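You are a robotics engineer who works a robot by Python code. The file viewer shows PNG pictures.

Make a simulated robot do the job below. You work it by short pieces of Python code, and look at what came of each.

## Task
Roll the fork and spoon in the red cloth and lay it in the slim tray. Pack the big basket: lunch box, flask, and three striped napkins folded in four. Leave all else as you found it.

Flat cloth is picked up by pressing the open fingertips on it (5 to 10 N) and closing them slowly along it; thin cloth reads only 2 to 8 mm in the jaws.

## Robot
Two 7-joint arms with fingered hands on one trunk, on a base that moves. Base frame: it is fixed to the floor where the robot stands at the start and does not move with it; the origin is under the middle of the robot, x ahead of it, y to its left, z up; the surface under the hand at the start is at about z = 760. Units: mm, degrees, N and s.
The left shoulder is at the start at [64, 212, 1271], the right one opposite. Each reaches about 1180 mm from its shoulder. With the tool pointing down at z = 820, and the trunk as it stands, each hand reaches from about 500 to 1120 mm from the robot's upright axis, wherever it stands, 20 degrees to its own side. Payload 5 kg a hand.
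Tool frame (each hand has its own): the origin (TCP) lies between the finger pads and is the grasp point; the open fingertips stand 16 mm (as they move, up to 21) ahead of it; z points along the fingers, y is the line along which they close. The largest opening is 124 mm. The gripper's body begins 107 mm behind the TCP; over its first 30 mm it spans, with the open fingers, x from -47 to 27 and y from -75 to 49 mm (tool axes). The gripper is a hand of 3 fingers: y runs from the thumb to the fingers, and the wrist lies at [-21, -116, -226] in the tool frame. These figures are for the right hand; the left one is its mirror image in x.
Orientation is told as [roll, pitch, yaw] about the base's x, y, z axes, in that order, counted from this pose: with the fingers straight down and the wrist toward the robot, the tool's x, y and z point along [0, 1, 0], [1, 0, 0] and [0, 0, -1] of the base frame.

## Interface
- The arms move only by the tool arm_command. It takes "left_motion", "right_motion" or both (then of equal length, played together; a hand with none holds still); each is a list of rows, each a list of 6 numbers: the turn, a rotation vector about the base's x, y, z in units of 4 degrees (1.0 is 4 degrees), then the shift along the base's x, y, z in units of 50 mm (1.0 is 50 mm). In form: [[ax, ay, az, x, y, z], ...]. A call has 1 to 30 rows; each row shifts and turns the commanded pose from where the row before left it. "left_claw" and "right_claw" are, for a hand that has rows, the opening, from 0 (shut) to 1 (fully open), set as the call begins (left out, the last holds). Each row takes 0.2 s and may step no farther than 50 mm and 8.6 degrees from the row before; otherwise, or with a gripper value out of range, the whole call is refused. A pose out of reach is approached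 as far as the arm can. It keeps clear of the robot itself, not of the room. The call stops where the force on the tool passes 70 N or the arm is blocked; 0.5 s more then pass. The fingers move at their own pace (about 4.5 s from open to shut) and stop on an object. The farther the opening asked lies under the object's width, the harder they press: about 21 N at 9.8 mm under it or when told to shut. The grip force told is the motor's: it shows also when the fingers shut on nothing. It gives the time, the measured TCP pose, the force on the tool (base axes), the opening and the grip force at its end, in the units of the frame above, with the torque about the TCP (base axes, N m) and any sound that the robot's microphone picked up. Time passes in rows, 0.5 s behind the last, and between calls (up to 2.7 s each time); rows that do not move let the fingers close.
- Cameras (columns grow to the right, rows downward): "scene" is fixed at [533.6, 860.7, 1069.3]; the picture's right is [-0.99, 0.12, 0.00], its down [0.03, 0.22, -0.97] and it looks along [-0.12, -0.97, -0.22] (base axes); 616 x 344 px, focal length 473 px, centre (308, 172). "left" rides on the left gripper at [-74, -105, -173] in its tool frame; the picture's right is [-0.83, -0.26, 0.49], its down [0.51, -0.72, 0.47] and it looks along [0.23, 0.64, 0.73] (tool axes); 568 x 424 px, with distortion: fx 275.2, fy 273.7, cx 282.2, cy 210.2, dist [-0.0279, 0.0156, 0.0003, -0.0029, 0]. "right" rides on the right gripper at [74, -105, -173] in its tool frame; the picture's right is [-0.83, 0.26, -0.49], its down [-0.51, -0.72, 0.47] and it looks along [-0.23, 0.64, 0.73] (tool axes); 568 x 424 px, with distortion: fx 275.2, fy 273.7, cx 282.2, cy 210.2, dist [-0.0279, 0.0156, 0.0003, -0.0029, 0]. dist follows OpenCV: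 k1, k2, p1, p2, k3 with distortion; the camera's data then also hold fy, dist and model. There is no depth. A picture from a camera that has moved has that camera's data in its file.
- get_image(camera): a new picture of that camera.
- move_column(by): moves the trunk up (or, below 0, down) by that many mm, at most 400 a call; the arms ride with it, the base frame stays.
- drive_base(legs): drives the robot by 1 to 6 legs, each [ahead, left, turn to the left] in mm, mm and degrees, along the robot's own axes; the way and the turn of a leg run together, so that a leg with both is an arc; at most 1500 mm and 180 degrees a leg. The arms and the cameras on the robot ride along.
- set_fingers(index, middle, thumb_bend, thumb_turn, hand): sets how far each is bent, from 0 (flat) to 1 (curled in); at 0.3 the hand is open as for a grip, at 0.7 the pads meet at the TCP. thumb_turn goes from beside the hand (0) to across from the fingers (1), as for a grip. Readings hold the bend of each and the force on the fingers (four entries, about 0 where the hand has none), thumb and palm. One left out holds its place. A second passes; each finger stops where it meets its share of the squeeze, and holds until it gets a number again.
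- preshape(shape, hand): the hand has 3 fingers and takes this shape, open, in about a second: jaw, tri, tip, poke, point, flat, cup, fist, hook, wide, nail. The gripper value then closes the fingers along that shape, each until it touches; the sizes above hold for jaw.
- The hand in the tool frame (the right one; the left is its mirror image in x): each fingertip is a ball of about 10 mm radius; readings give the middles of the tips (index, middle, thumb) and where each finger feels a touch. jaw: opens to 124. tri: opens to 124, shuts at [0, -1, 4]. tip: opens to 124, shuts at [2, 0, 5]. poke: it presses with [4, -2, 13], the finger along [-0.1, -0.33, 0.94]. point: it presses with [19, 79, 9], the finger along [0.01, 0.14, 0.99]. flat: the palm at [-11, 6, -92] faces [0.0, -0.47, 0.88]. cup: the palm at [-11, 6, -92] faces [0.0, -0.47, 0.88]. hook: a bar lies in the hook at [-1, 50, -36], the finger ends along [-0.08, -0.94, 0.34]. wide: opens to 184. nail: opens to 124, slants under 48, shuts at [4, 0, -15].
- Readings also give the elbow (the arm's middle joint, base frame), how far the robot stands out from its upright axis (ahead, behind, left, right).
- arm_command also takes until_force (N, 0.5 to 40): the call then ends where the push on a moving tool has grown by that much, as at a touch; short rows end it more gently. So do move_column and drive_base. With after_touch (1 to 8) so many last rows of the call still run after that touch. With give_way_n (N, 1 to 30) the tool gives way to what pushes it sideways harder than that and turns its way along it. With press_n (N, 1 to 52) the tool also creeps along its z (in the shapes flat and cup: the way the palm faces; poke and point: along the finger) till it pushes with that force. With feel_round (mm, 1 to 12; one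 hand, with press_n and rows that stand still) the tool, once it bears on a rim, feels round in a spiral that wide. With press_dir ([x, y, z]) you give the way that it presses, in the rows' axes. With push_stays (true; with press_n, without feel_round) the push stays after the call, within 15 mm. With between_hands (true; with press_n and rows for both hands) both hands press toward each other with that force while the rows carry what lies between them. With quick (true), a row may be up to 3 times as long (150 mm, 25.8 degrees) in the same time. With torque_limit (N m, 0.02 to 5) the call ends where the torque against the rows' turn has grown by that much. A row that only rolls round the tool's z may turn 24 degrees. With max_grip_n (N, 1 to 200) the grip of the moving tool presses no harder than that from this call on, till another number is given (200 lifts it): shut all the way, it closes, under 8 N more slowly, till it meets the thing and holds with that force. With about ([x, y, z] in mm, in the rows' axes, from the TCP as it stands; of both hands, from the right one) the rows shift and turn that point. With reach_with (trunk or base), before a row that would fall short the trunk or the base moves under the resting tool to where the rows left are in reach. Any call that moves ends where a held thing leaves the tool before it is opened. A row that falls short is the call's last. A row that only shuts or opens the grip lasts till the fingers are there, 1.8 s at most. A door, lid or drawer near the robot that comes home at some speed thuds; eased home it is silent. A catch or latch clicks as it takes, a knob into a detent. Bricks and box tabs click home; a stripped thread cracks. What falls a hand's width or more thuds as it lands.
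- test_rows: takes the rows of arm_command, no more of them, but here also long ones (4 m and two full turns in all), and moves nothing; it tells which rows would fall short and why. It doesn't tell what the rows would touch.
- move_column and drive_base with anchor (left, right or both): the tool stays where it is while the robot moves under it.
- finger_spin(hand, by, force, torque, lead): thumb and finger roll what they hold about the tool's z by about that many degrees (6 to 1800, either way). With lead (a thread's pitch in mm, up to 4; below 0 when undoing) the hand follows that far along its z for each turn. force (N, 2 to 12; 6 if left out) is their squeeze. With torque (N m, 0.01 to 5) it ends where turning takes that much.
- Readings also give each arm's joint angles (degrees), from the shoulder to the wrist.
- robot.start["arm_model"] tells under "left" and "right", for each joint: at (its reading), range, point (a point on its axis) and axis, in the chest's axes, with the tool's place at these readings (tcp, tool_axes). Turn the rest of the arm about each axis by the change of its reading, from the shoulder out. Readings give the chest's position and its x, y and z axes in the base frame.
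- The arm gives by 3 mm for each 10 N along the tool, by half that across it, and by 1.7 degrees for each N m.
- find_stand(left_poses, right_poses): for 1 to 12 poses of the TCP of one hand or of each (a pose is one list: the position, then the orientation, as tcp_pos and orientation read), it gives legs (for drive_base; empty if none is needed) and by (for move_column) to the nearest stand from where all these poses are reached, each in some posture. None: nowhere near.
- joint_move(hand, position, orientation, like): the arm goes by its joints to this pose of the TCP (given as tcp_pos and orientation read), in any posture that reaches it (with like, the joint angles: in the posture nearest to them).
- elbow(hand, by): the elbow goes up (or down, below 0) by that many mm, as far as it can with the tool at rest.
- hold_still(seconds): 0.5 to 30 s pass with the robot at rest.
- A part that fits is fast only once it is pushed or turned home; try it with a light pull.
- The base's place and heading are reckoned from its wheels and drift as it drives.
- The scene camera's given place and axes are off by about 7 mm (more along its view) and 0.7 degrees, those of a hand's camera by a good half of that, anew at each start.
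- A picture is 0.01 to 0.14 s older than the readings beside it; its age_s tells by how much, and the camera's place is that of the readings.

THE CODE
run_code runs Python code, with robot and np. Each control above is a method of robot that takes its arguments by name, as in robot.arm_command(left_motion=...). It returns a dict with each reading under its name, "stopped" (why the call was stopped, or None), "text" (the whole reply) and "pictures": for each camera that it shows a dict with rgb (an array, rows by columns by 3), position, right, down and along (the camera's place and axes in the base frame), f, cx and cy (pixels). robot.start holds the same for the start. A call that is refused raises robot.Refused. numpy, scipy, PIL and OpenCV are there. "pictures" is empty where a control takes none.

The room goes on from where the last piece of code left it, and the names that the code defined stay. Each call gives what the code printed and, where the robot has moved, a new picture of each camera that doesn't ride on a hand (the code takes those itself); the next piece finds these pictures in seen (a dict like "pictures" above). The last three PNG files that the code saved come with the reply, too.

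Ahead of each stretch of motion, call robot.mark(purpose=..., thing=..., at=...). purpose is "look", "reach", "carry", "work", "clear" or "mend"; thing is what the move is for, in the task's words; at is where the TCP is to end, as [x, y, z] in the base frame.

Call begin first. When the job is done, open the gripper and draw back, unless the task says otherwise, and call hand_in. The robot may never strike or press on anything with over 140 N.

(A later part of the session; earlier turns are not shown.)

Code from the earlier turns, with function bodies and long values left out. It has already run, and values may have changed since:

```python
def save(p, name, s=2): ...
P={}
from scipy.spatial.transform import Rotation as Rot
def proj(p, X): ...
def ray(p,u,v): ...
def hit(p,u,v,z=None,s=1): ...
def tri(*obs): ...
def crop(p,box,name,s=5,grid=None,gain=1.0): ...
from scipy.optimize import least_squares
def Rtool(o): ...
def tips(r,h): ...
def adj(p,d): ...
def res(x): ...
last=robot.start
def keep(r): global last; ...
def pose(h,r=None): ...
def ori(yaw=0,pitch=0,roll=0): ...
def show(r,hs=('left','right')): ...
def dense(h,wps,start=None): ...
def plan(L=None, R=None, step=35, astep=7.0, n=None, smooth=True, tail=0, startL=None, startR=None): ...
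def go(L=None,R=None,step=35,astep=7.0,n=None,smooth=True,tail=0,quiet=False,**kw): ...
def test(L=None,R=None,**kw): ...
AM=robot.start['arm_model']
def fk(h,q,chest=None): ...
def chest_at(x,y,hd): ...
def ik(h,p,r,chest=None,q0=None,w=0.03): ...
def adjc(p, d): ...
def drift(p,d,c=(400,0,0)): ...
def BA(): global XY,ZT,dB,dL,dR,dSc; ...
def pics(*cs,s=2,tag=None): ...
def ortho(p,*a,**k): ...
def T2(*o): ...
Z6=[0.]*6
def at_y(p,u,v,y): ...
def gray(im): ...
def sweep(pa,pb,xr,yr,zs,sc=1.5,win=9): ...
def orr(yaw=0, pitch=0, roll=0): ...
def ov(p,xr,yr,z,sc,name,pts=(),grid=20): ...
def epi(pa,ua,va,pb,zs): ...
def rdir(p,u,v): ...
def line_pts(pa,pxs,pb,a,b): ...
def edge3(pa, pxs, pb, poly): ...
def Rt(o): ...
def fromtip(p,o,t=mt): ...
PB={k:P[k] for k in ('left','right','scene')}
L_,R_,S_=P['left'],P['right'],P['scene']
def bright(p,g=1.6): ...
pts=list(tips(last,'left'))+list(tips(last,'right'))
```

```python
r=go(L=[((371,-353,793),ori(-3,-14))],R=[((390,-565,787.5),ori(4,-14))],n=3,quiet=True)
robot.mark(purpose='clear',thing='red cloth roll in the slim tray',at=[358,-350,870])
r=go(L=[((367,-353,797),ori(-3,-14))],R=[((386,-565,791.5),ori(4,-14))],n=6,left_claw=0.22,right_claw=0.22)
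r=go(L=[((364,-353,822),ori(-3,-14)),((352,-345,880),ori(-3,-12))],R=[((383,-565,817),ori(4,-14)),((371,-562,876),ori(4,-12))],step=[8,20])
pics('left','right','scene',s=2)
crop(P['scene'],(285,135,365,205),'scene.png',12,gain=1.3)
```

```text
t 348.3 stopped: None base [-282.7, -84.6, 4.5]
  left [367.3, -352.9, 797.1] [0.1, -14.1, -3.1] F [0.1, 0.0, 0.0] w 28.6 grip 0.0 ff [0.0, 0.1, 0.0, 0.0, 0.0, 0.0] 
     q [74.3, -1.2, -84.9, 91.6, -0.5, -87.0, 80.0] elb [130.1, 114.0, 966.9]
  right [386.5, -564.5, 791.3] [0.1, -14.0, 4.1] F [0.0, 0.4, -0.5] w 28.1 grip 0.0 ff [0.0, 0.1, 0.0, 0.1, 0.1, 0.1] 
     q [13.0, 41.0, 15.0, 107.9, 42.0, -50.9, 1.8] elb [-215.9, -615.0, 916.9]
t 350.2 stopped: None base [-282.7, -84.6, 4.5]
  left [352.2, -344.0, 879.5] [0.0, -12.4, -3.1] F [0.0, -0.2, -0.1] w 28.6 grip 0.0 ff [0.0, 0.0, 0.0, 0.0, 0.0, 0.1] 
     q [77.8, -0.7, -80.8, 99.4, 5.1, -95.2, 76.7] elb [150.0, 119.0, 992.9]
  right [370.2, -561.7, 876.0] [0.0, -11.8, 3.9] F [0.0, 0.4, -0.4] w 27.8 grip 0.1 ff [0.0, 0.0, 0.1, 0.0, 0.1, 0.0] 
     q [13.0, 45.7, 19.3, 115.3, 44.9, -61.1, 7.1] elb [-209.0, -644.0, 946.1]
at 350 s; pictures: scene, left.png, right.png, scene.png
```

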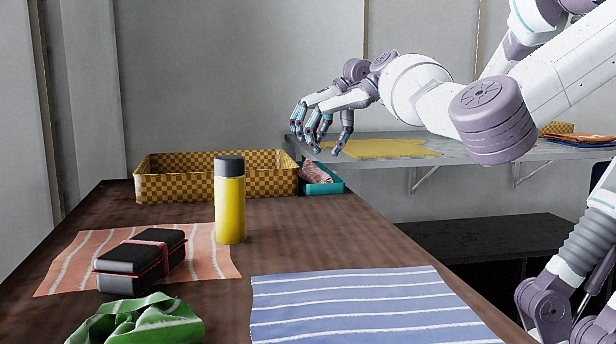

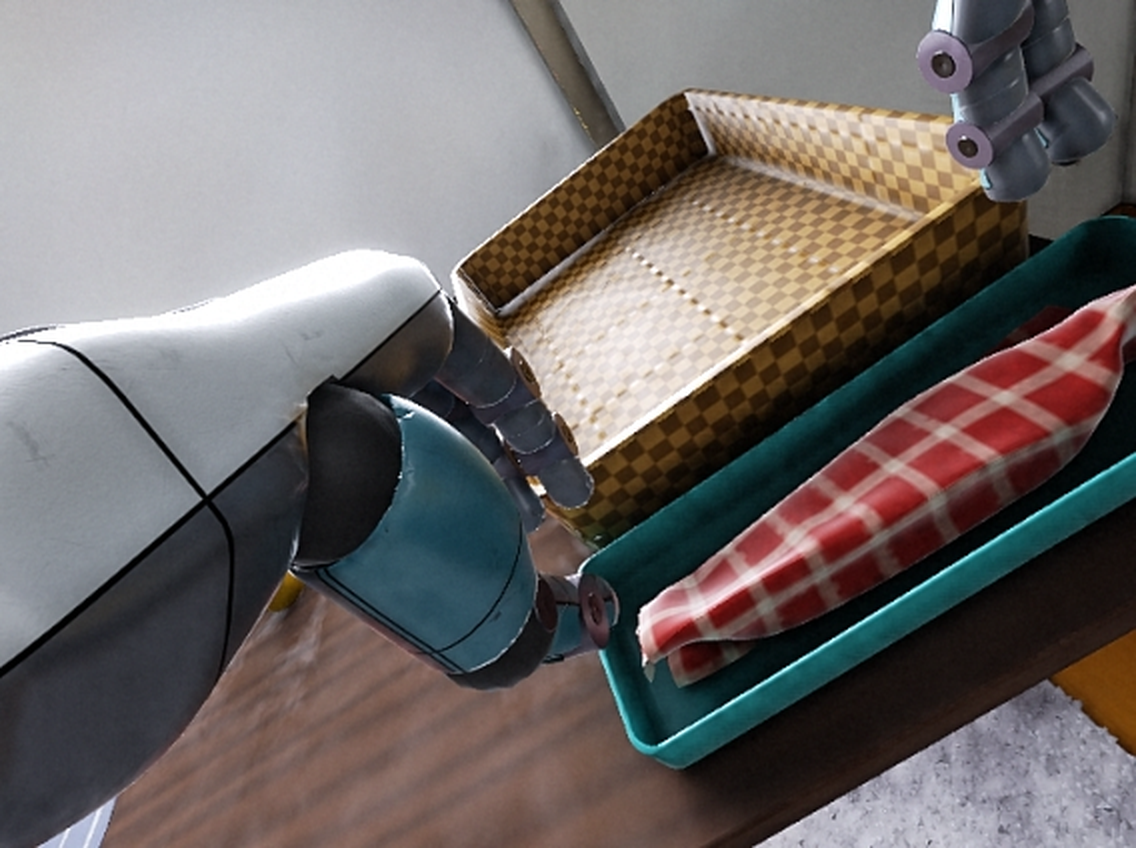

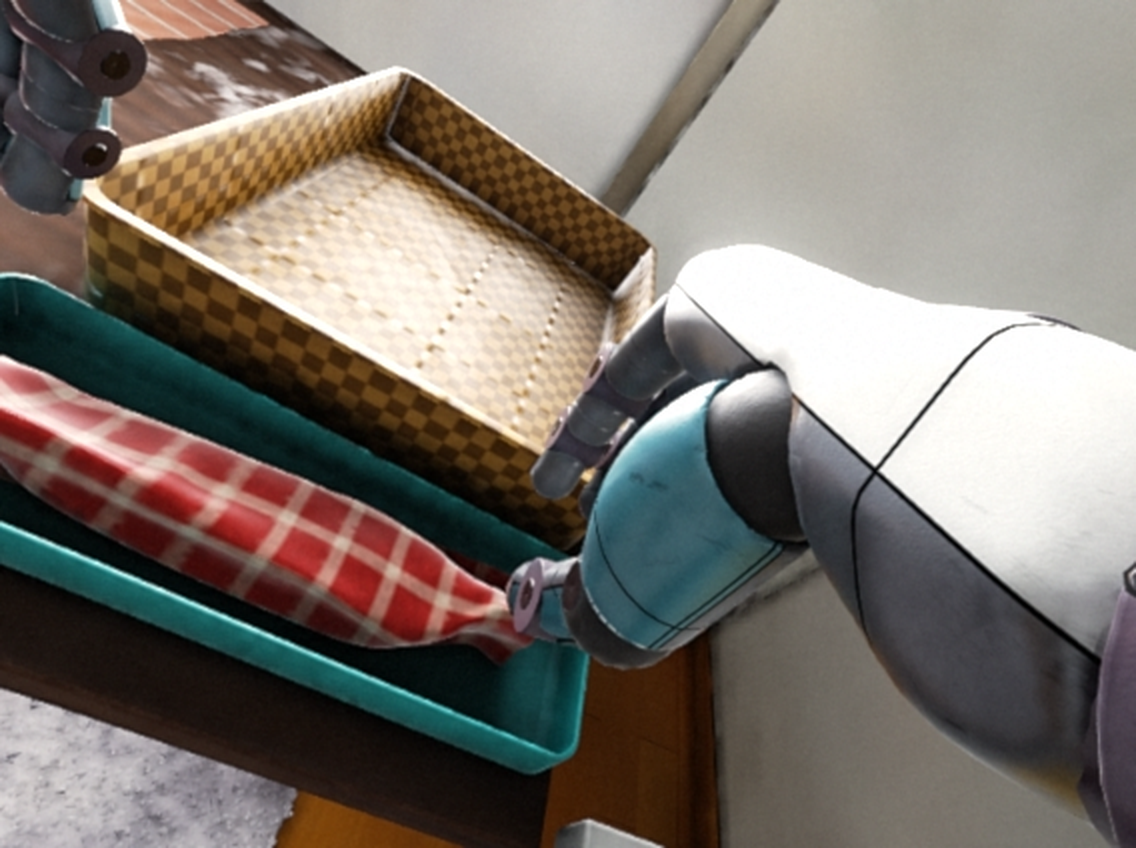

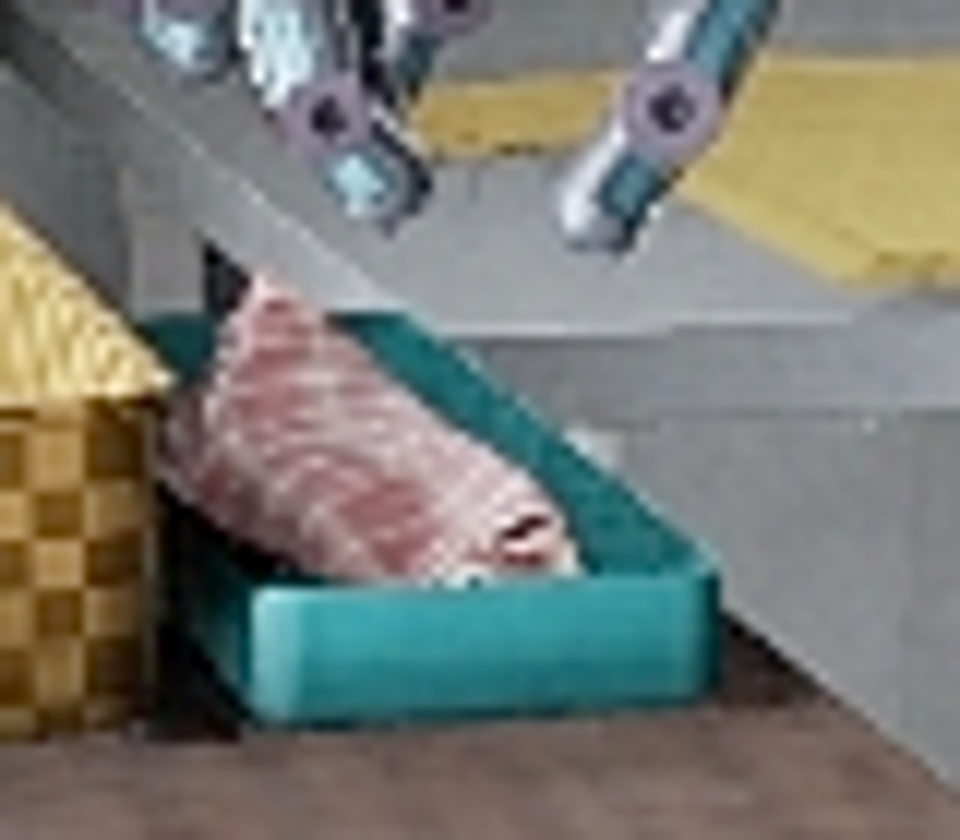

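```python
PC={k:P[k] for k in ('left','right','scene')}
S_=P['scene']
crop(S_,(85,215,200,305),'a.png',10,grid=10,gain=1.5)
crop(S_,(195,145,265,255),'b.png',8,grid=10,gain=1.2)
ov(bright(P['left']),(290,450),(-640,-290),780,3.2,'c.png')
for h in ('left','right'):
    print(h,[(j['range']) for j in robot.start['arm_model'][h]['joints']] if 'joints' in robot.start['arm_model'][h] else robot.start['arm_model'][h])
```

```text
left {'at': [22.74, 32.74, 13.26, 131.96, 33.7, -92.94, 12.47], 'range': [[-66.0, 170.0], [-23.0, 147.0], [-147.0, 147.0], [2.0, 144.0], [-164.0, 164.0], [-115.0, 115.0], [-172.0, 172.0]], 'point': [[20.0, 127.9, 0.0], [20.0, 211.7, 0.0], [66.7, 289.3, -111.3], [206.0, 477.4, -353.5], [293.7, 465.6, -237.6], [418.2, 400.1, 27.7], [466.7, 400.0, 1.7]], 'axis': [[0.0, -1.0, 0.0], [0.9223, 0.0, 0.3865], [-0.3251, -0.5408, 0.7758], [0.415, -0.8187, -0.3968], [-0.4145, 0.2182, -0.8835], [-0.1042, -0.9758, -0.1921], [-0.8816, 0.0012, 0.4719]], 'slides': [False, False, False, False, False, False, False], 'tcp': [617.9, 378.6, -128.3], 'tool_axes': [[0.0024, 1.0, 0.0018], [0.9075, -0.0029, 0.4201], [0.4201, 0.0007, -0.9075]]}
right {'at': [39.63, 13.2, -7.43, 121.8, 9.18, -98.24, 13.28], 'range': [[-66.0, 170.0], [-23.0, 147.0], [-147.0, 147.0], [2.0, 144.0], [-164.0, 164.0], [-115.0, 115.0], [-172.0, 172.0]], 'point': [[20.0, -128.0, 0.0], [20.0, -211.7, 0.0], [109.1, -244.5, -107.6], [345.2, -316.5, -336.8], [426.7, -289.0, -219.1], [528.1, -220.7, 55.2], [576.4, -221.0, 28.8]], 'axis': [[0.0, -1.0, 0.0], [-0.7701, 0.0, -0.6379], [0.621, -0.2284, -0.7498], [-0.0449, -0.9654, 0.2569], [0.3378, 0.2273, 0.9134], [0.1057, -0.9734, 0.2032], [0.8772, -0.0049, -0.4801]], 'slides': [False, False, False, False, False, False, False], 'tcp': [726.6, -200.6, -102.7],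 'tool_axes': [[0.0048, 1.0, -0.0016], [0.9113, -0.0037, 0.4117], [0.4117, -0.0034, -0.9113]]}
at 350 s; pictures: a.png, b.png, c.png
```

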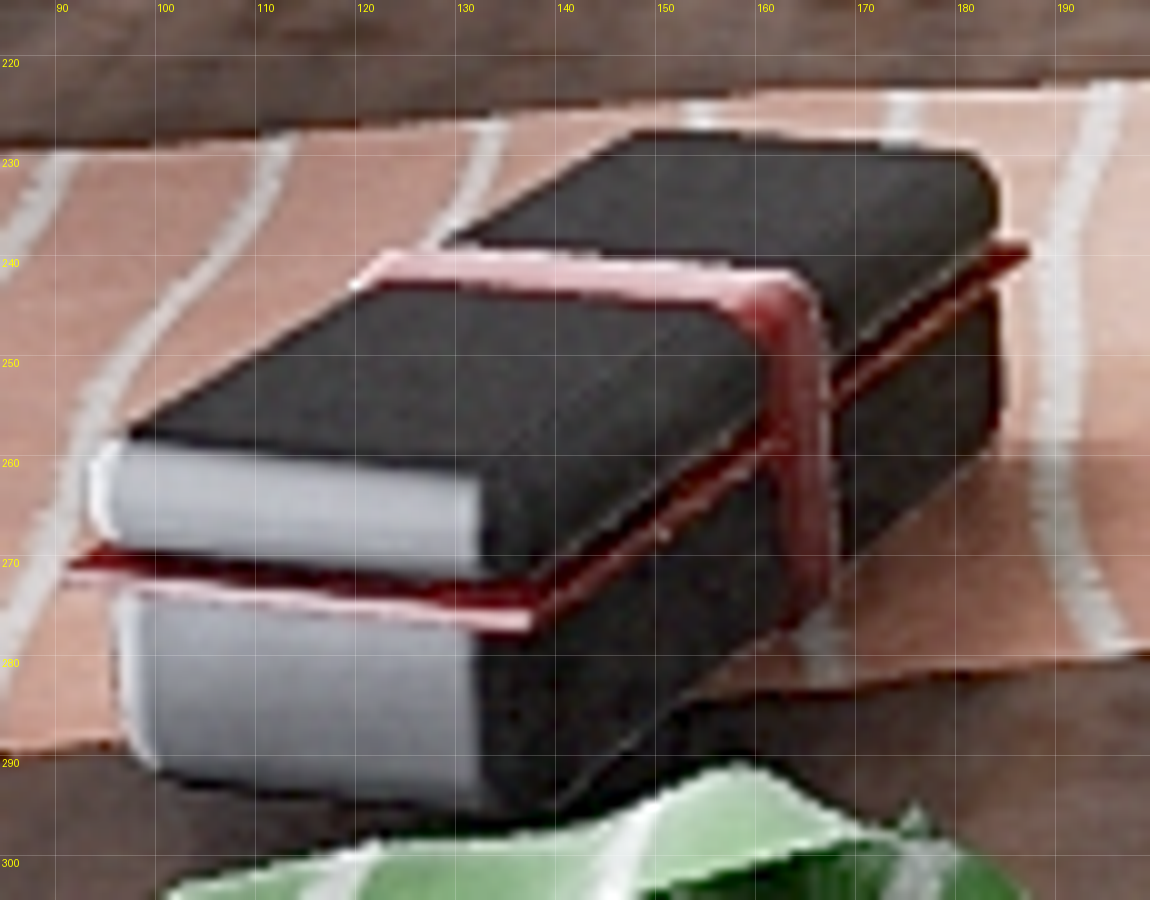

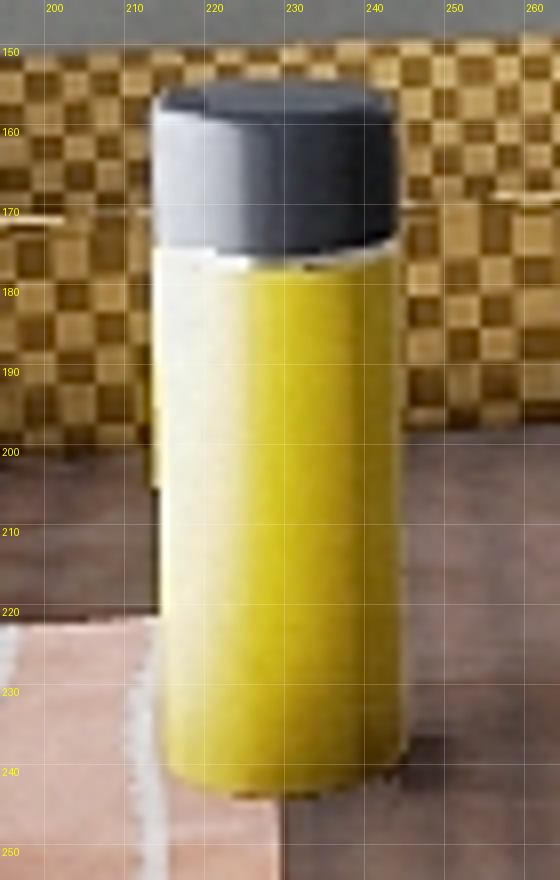

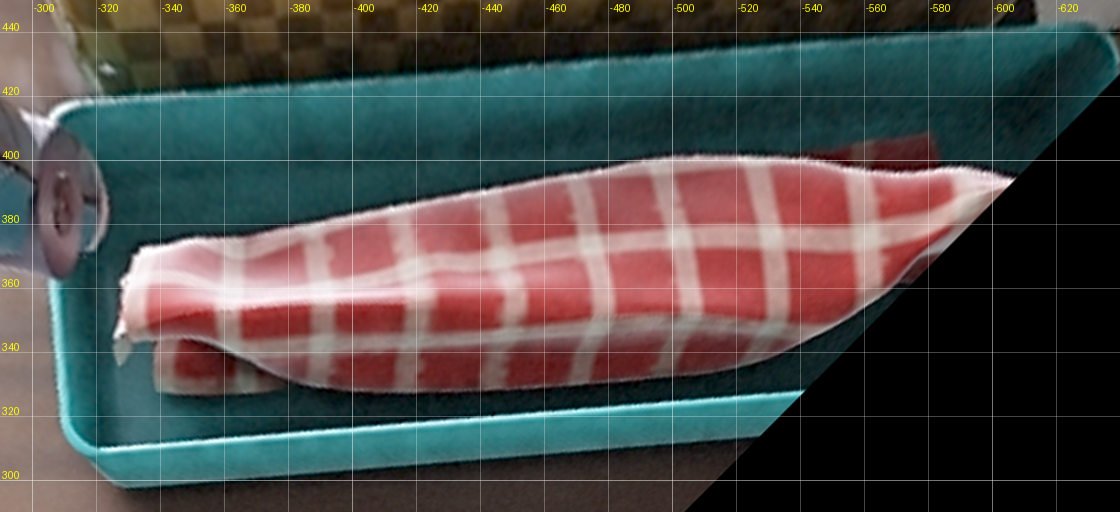

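```python
def fitbox():
    obs=[((1,1,'f'),(91.2,271.2)),((-1,1,'f'),(137.3,276.7)),((-1,-1,'f'),(187,239.5)),((.72,.97,'b'),(99.5,291)),((-.72,.97,'b'),(133,295)),((.75,.97,'t'),(97.5,258.7)),((-.75,.97,'t'),(132,262)),((.75,-.97,'t'),(148,227.5)),((-.75,-.97,'t'),(180,229.8))]
    def f(x):
        cx,cy,a,w,l,zf,zt=x; R=Rot.from_euler('z',a,degrees=True).as_matrix(); o=[]
        for (i,j,k),uv in obs:
            X=np.array([cx,cy,0])+R@np.array([i*w/2,j*l/2,{'f':zf,'b':763,'t':zt}[k]])
            o+=list(np.ravel(proj(S_,X))[:2]-uv)
        return o
    s=least_squares(f,[735,135,-15,75,170,800,825]); return s.x.round(1),np.round(s.fun,1)
print(fitbox())
a=hit(S_,229.6,244.3,762); o,d=ray(S_,229.6,244.3); u=d[:2]/np.linalg.norm(d[:2])
D=np.linalg.norm(a-o); w=31/473*D; c=a[:2]+u*w/2; print('flask',a,w,c)
o,d=ray(S_,229,156.5); print('top',o+d*(c[1]-o[1])/d[1])
o,d=ray(S_,229,175); print('cap bottom',o+d*(c[1]-o[1])/d[1])
for st in [(-73,-68,4.5),(-60,-110,4.5)]:
    ch=chest_at(*st); print(st)
    for h,p,o in [('left',(735,135,800),ori(-17)),('left',(735,135,900),ori(-17)),('left',(755,-390,900),ori(5)),('left',(755,-390,803),ori(5)),
                  ('right',(592,-3,905),ori(20)),('right',(592,-3,1005),ori(20,-5)),('right',(790,-535,1005),ori(-10,-5)),('right',(790,-535,910),ori(-10))]:
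        print('  ',h,p,ik(h,np.array(p,float),o,ch,q0=AM[h]['at']))
```

```text
(array([721. , 136.3, -19.3,  75. , 146.6, 793.6, 812.5]), array([-0.5,  0.1,  0.6, -0.7, -1. ,  0.7,  0.6,  0.1,  0.7, -0.2, -1.3,
        0.2, -0.3,  0.1,  1.5, -0.1, -0.3, -0.2]))
flask [591.69999744  23.26496242 762.        ] 58.5256673131481 [593.20378004  -5.95920689]
top [588.32898489  -5.95920689 921.05141145]
cap bottom [589.55530499  -5.95920689 886.3499869 ]
(-73, -68, 4.5)
   left (735, 135, 800) (array([ 56.,  20., -25.,  89.,  30., -73.,   3.]), 0.0, array([225., 320., 905.]))
   left (735, 135, 900) (array([ 66.,  28., -34.,  94.,  38., -78.,  13.]), 0.0, array([261., 377., 969.]))
   left (755, -390, 900) (array([ 98., -18., -85.,  51.,  37., -76.,  74.]), 0.0, array([4.110e+02, 1.000e+00, 1.153e+03]))
   left (755, -390, 803) (array([ 91., -21., -85.,  42.,  30., -68.,  73.]), 0.1, array([ 385.,  -22., 1102.]))
   right (592, -3, 905) (array([ 76.,  32., -63., 116.,  32., -85.,  54.]), 0.0, array([ 362., -473., 1022.]))
   right (592, -3, 1005) (array([ 90.,  35., -70., 121.,  38., -85.,  62.]), 0.0, array([ 401., -494., 1116.]))
   right (790, -535, 1005) (array([ 62.,  49., -14.,  90.,  38., -78.,  23.]), 0.0, array([ 256., -610., 1040.]))
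   right (790, -535, 910) (array([ 58.,  42., -11.,  84.,  33., -77.,  18.]), 0.0, array([ 254., -574.,  993.]))
(-60, -110, 4.5)
   left (735, 135, 800) (array([ 54.,  24., -23.,  91.,  32., -73.,   1.]), 0.0, array([220., 303., 905.]))
   left (735, 135, 900) (array([ 64.,  32., -31.,  96.,  41., -77.,  10.]), 0.0, array([253., 361., 970.]))
   left (755, -390, 900) (array([ 96., -11., -83.,  62.,  34., -80.,  75.]), 0.0, array([ 432.,   14., 1132.]))
   left (755, -390, 803) (array([ 88., -13., -82.,  55.,  26., -74.,  74.]), 0.0, array([ 406.,   -4., 1075.]))
   right (592, -3, 905) (array([ 80.,  28., -69., 115.,  31., -86.,  59.]), 0.0, array([ 399., -486., 1037.]))
   right (592, -3, 1005) (array([ 95.,  31., -75., 120.,  38., -86.,  67.]), 0.0, array([ 437., -503., 1137.]))
   right (790, -535, 1005) (array([ 62.,  50., -19.,  95.,  37., -79.,  29.]), 0.0, array([ 266., -658., 1045.]))
   right (790, -535, 910) (array([ 57.,  43., -15.,  89.,  33., -78.,  24.]), 0.0, array([ 261., -622.,  994.]))
at 350 s; pictures: none, as the robot has not moved
```

```python
print(T2((PB['right'],621,745),(PC['right'],582,820)))
print(T2((PB['right'],621,745),(PB['right'],621,745),(S_,2*301,2*164)))
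crop(S_,(270,110,470,200),'a.png',6,grid=10)
for z in (700,740,760,780): print(z,hit(PB['right'],621,745,z,2).round(),hit(PC['right'],582,820,z,2).round(),hit(S_,308,166,z).round(),hit(S_,284,134,z).round())
```

```text
(array([ 313.9, -641.5,  790.8]), array([0.9, 0.9]))
(array([ 352.7, -677.5,  751.6]), array([18.1, 18.1, 36.2]))
700 [ 358. -701.  700.] [ 348. -694.  700.] [  320. -1000.   700.] [  343. -2013.   700.]
740 [ 339. -675.  740.] [ 333. -671.  740.] [ 345. -801.  740.] [  365. -1705.   740.]
760 [ 329. -662.  760.] [ 326. -659.  760.] [ 357. -701.  760.] [  376. -1551.   760.]
780 [ 319. -649.  780.] [ 318. -647.  780.] [ 369. -602.  780.] [  387. -1397.   780.]
at 350 s; pictures: a.png
```

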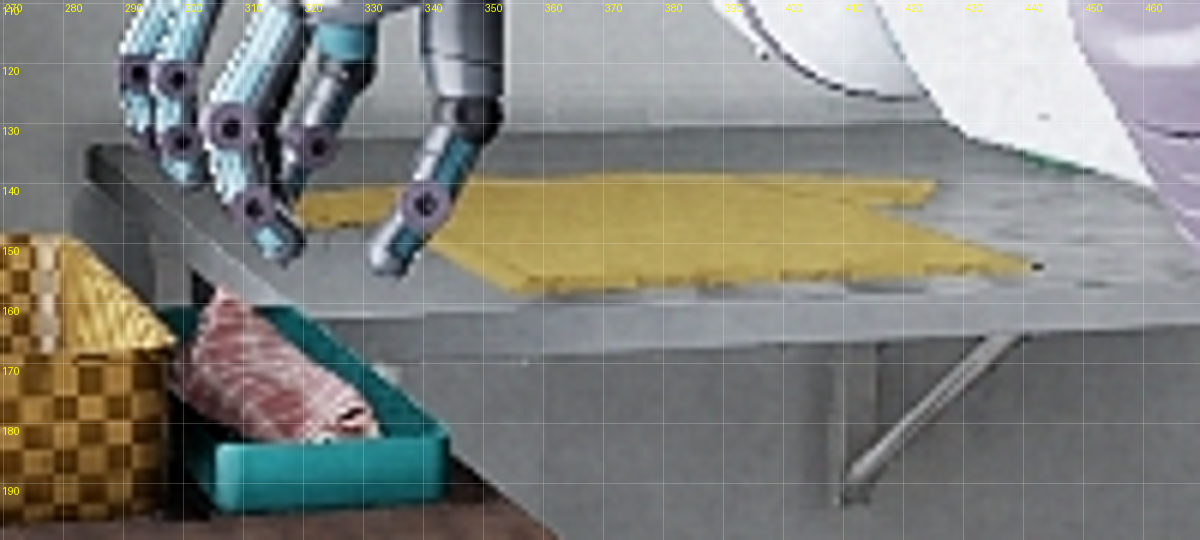

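```python
Lw=[((385,-200,935),ori(-8,-8)),((443,195,925),ori(-19,0))]
Rw=[((365,-420,950),ori(6,-10)),((330,-15,995),ori(12,-8))]
t=test(Lw,Rw)
if t['text'].startswith('every'):
    robot.mark(purpose='reach',thing='lunch box (left hand) and flask (right hand)',at=[665,170,925])
    go(L=Lw,R=Rw,step=42,left_claw=0.88,right_claw=0.75)
    r=keep(robot.drive_base(legs=[[220,-43,0]])); show(r)
    pics('left','right',s=2)
```

```text
13 rows: every row is in reach
left fingertips at the last pose, as now bent (base frame): [[462.0, 179.0, 920.0], [470.0, 201.0, 921.0], [420.0, 202.0, 921.0]]
right fingertips at the last pose, as now bent (base frame): [[352.0, -2.0, 993.0], [357.0, -25.0, 993.0], [307.0, -20.0, 989.0]]
t 354.1 stopped: None base [-282.7, -84.6, 4.5]
  left [443.3, 195.2, 925.1] [0.3, 0.1, -19.1] F [0.1, 0.0, 0.0] w 108.9 grip 0.1 ff [0.0, 0.1, 0.0, 0.0, 0.1, 0.0] 
     q [80.3, 54.6, -60.7, 107.0, 56.5, -62.2, 25.9] elb [-9.0, 520.9, 1116.8]
  right [330.5, -15.1, 995.5] [0.0, -8.0, 12.1] F [0.0, 0.3, -0.1] w 93.1 grip 0.0 ff [0.0, 0.0, 0.1, 0.0, 0.1, 0.1] 
     q [57.4, 13.9, -39.5, 128.9, 7.4, -107.4, 38.6] elb [79.7, -362.0, 893.1]
t 356.4 stopped: None base [-66.4, -108.0, 4.1]
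  left [660.4, 166.7, 925.0] [0.3, 0.1, -19.3] F [0.3, 0.0, 0.0] w 108.9 grip 0.2 ff [0.0, 0.0, 0.1, 0.0, 0.1, 0.0] 
     q [80.3, 54.6, -60.7, 107.1, 56.4, -62.2, 25.9] elb [210.1, 494.0, 1117.1]
  right [546.5, -43.6, 995.8] [0.0, -8.0, 11.9] F [-0.1, 0.2, -0.2] w 93.1 grip 0.1 ff [0.0, 0.0, 0.0, 0.0, 0.0, 0.0] 
     q [57.3, 13.9, -39.5, 128.9, 7.4, -107.4, 38.6] elb [295.2, -390.0, 893.1]
at 356 s; pictures: scene, left.png, right.png
```

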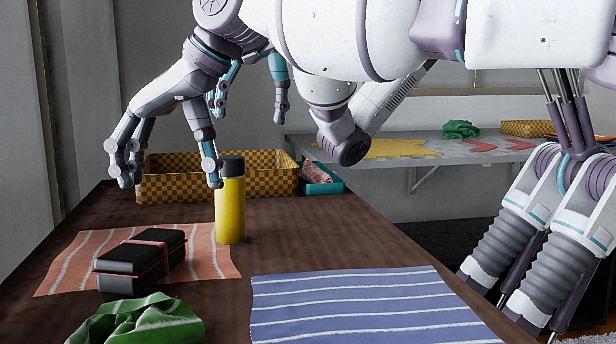

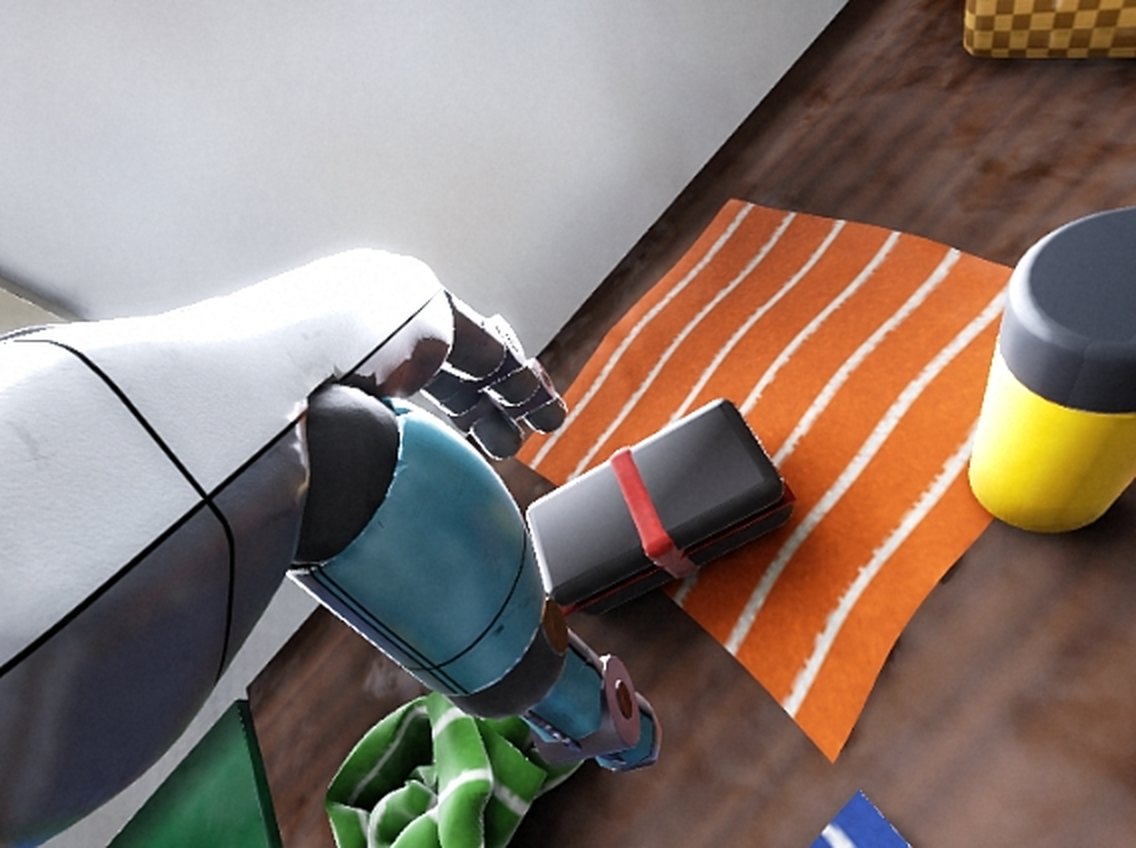

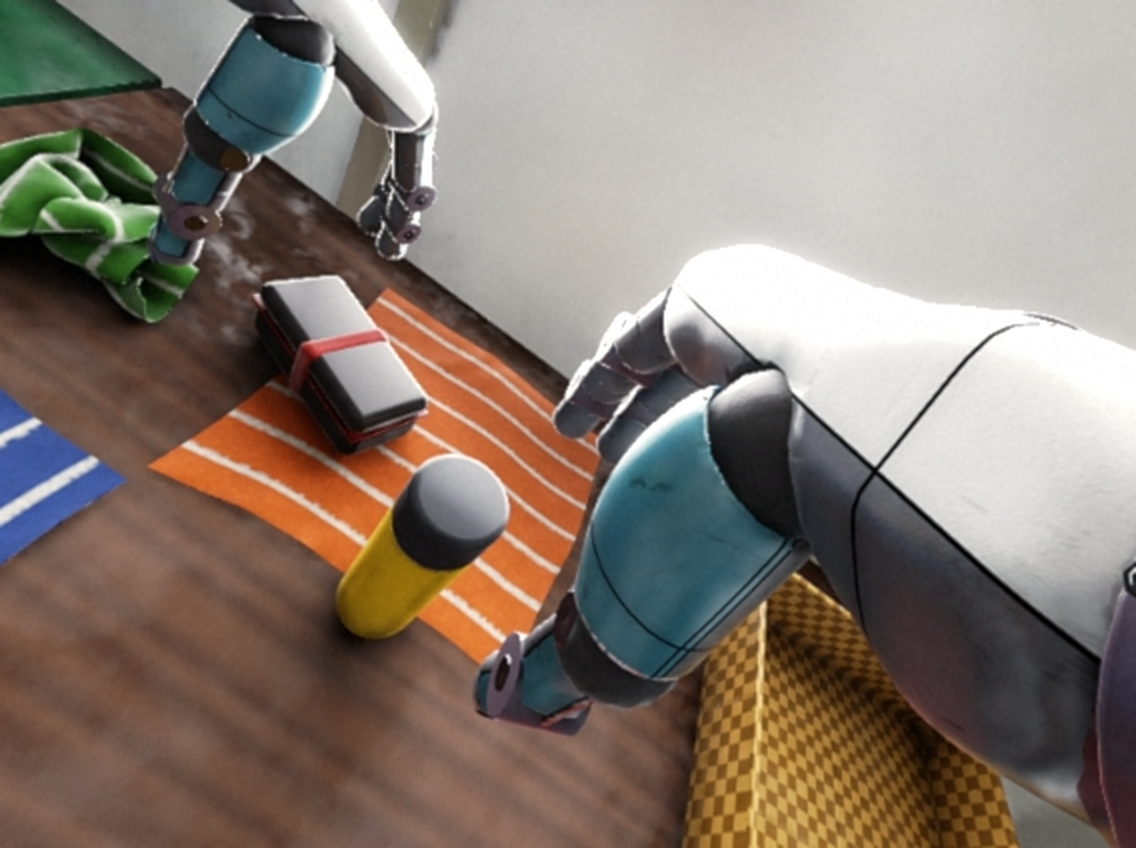

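```python
L_,R_=P['left'],P['right']; PD=dict(P)
print('band top far',T2((L_,621,452),(R_,383,334)),'near',T2((L_,655,548),(R_,309,347)))
print('orange NL',T2((L_,834,764),(R_,148,467)),'blue',T2((L_,860,790),(R_,125,481)),'orange FL',T2((L_,514,457),(R_,387,288)))
ov(L_,(640,800),(30,240),812,4,'a.png',[(721,136,0)])
ov(R_,(640,800),(30,240),812,4,'b.png',[(721,136,0)])
ov(R_,(530,660),(-70,60),921,6,'c.png',[(593,-5,0)])
```

```text
band top far (array([734.8, 126.5, 832.1]), array([0.2, 0.2])) near (array([677.6, 150.5, 829.5]), array([0.6, 0.6]))
orange NL (array([564.4, 162.6, 772.8]), array([0.6, 0.6])) blue (array([550.6, 162.6, 771.4]), array([0.5, 0.5])) orange FL (array([852.6, 189.3, 772.7]), array([0.3, 0.3]))
at 356 s; pictures: a.png, b.png, c.png
```

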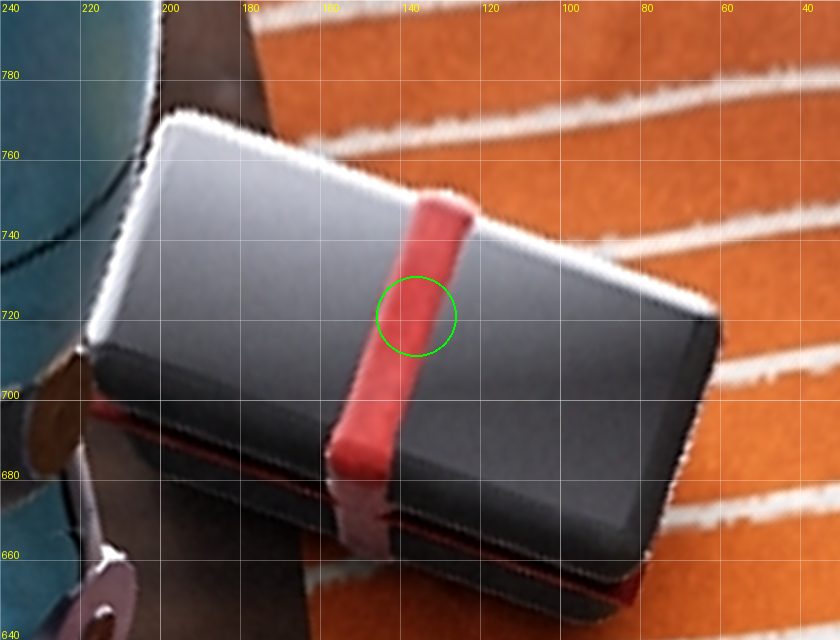

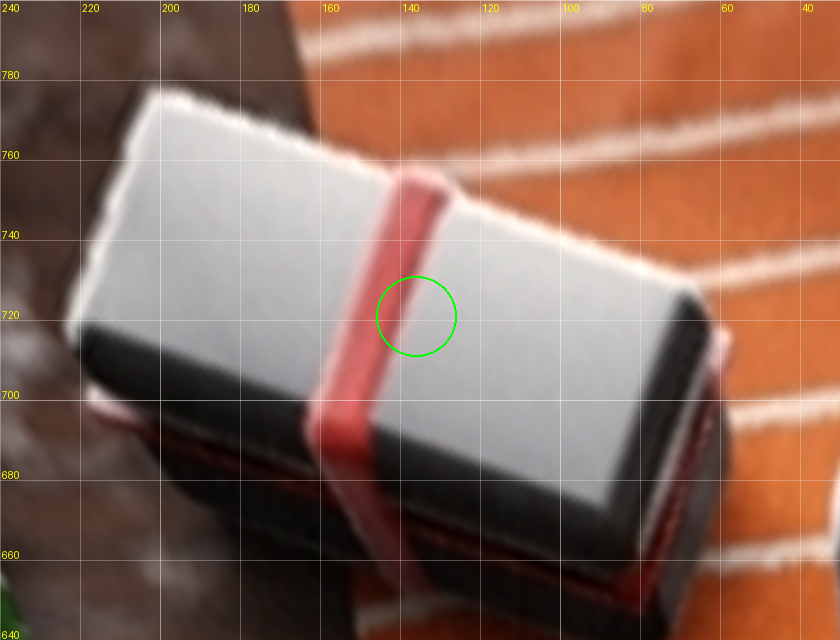

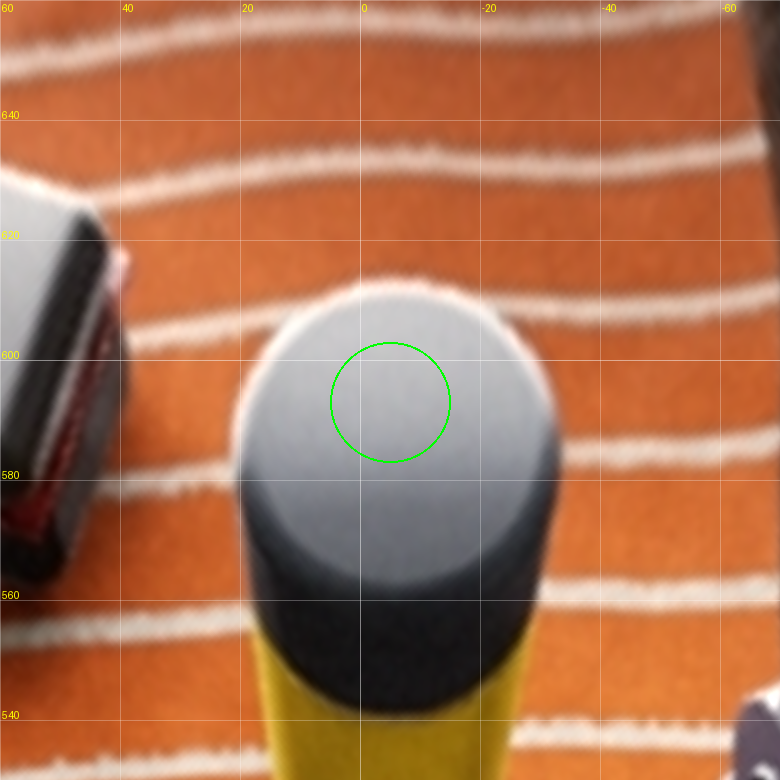

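```python
robot.mark(purpose='reach',thing='flask (right hand), lunch box (left hand)',at=[587,-3,903])
r=keep(robot.elbow(hand='right',by=170)); show(r,['right'])
Lw=[((711,141,860),ori(-20.5,0)),((715.3,138,822),ori(-20.5,0))]
Rw=[((583,-6,965),ori(12,-2)),((587.3,-2.6,935),ori(12,0))]
t=test(Lw,Rw)
if t['text'].startswith('every') and last['right_elbow'][2]>1000:
    go(L=Lw,R=Rw,step=[28,16])
    pics('left','right',s=2)
```

```text
t 358.2 stopped: None base [-66.3, -108.0, 4.1]
  right [547.9, -43.7, 995.8] [-0.1, -8.3, 11.9] F [0.1, -0.1, 0.2] w 93.1 grip 0.1 ff [0.0, 0.0, 0.0, 0.0, 0.1, 0.0] 
     q [83.0, 31.9, -67.2, 129.0, 26.7, -97.8, 69.6] elb [395.1, -515.1, 1063.0]
3 rows: every row is in reach
left fingertips at the last pose, as now bent (base frame): [[772.0, 106.0, 817.0], [781.0, 129.0, 817.0], [654.0, 160.0, 818.0]]
right fingertips at the last pose, as now bent (base frame): [[640.0, 17.0, 929.0], [645.0, -6.0, 929.0], [531.0, -14.0, 931.0]]
t 360.4 stopped: None base [-66.3, -108.0, 4.1]
  left [715.6, 136.9, 822.7] [0.1, 0.0, -20.3] F [0.3, -0.1, 0.1] w 108.9 grip 0.0 ff [0.1, 0.1, 0.0, 0.1, 0.0, 0.1] 
     q [77.2, 45.7, -64.1, 94.1, 51.7, -54.6, 22.2] elb [247.9, 445.0, 1068.1]
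  right [586.7, -2.6, 934.4] [0.4, 0.3, 11.8] F [0.0, 0.1, -0.2] w 93.1 grip 0.1 ff [0.1, 0.0, 0.0, 0.0, 0.0, 0.0] 
     q [82.0, 26.0, -68.0, 115.5, 31.0, -93.6, 66.3] elb [404.9, -469.1, 1043.9]
at 360 s; pictures: scene, left.png, right.png
```

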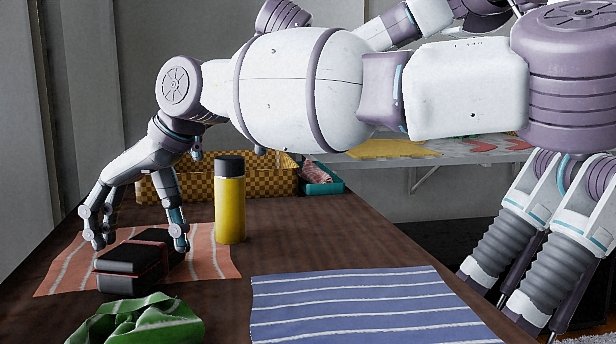

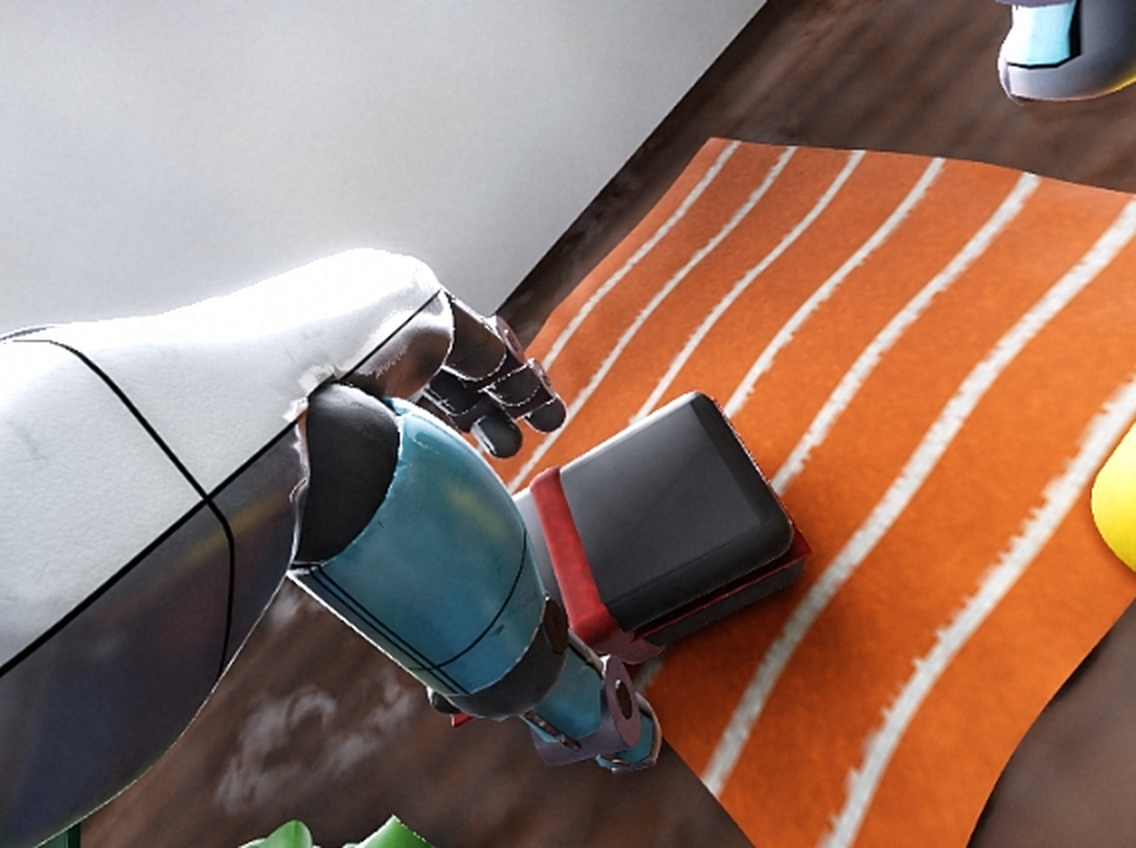

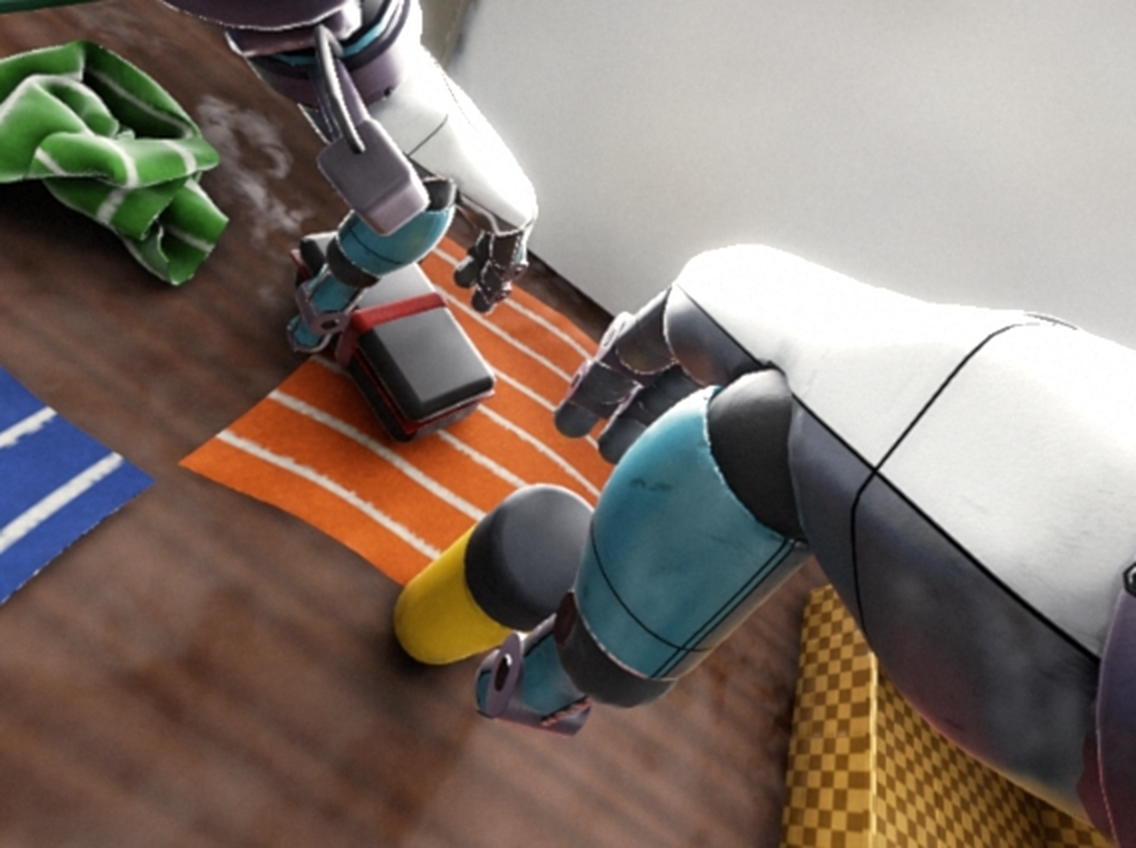

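```python
L_,R_=P['left'],P['right']; PE=dict(P)
print('band far',T2((L_,545,472),(PD['left'],621,450)),'near',T2((L_,594,622),(PD['left'],655,548)))
print('flange corner',T2((L_,813,551),(PD['left'],795,499)))
ov(L_,(640,800),(30,240),814,4,'a.png',tips(last,'left'))
ov(R_,(520,670),(-70,60),921,5,'c.png',tips(last,'right'))
crop(R_,(0,10,125,150),'b.png',7,gain=1.2)
```

```text
band far (array([746.8, 125.6, 816.8]), array([0., 0.])) near (array([696. , 154. , 792.1]), array([0.2, 0.2]))
flange corner (array([652.2,  80. , 802.9]), array([0.9, 0.9]))
at 360 s; pictures: a.png, c.png, b.png
```

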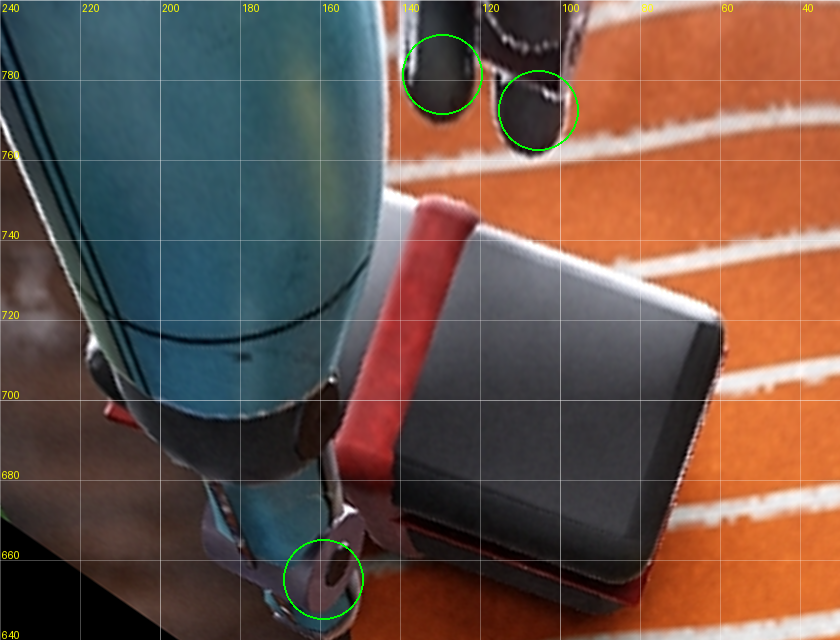

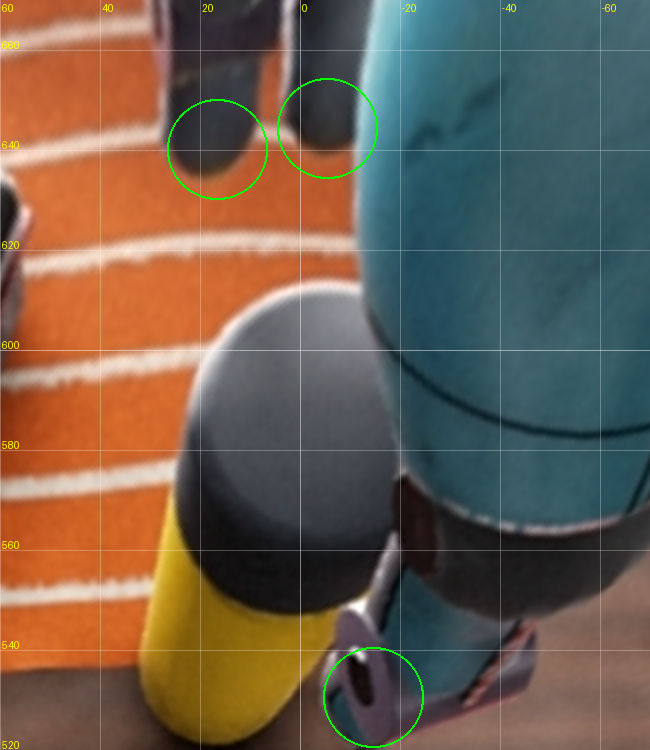

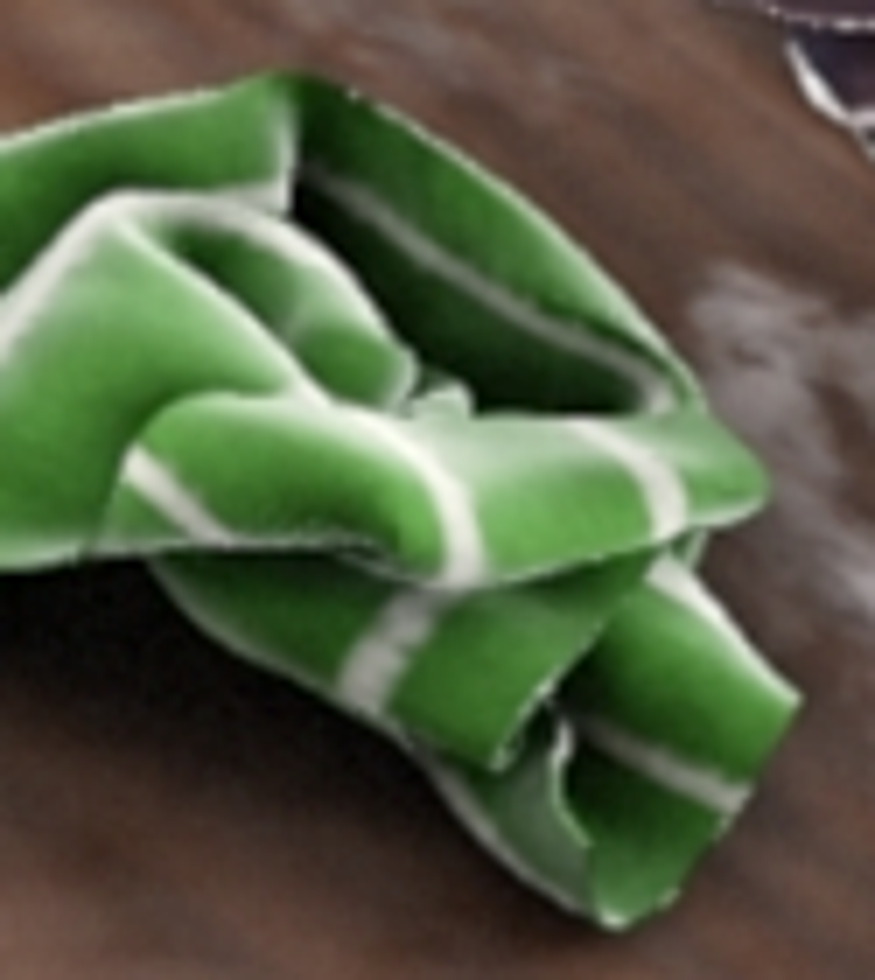

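```python
r=go(L=[((715.3,137.5,789),ori(-20.5,0))],R=[((587.3,-2,900),ori(12,0))],n=3,quiet=True,left_claw=0.82,right_claw=0.66)
r=keep(robot.arm_command(left_motion=[Z6]*7,right_motion=[Z6]*7,left_claw=0.3,right_claw=0.2)); show(r)
print(r['left_fingertips'],r['right_fingertips'])
pics('left','right',s=2)
```

```text
t 364.2 stopped: None base [-66.3, -108.0, 4.1]
  left [714.6, 138.1, 788.2] [0.1, 0.1, -20.8] F [-0.7, -0.1, 0.0] w 65.3 grip 20.8 ff [12.7, 7.2, 0.0, 0.0, 20.5, 0.0] 
     q [75.2, 44.8, -64.4, 91.8, 50.7, -51.9, 20.9] elb [244.1, 438.9, 1054.0]
  right [587.1, -2.0, 899.7] [-0.1, 0.0, 12.1] F [0.3, 0.2, -0.7] w 45.0 grip 21.0 ff [11.3, 8.1, 0.1, 0.0, 19.3, 0.0] 
     q [79.6, 26.2, -69.6, 114.3, 27.8, -91.0, 66.0] elb [394.9, -471.0, 1028.2]
[[-8.9, 42.5, 5.2], [17.3, 43.3, 5.4], [0.6, -44.4, 2.8]] [[8.1, 30.9, 5.2], [-16.6, 33.8, 4.9], [-0.2, -34.5, 2.1]]
at 364 s; pictures: scene, left.png, right.png
```

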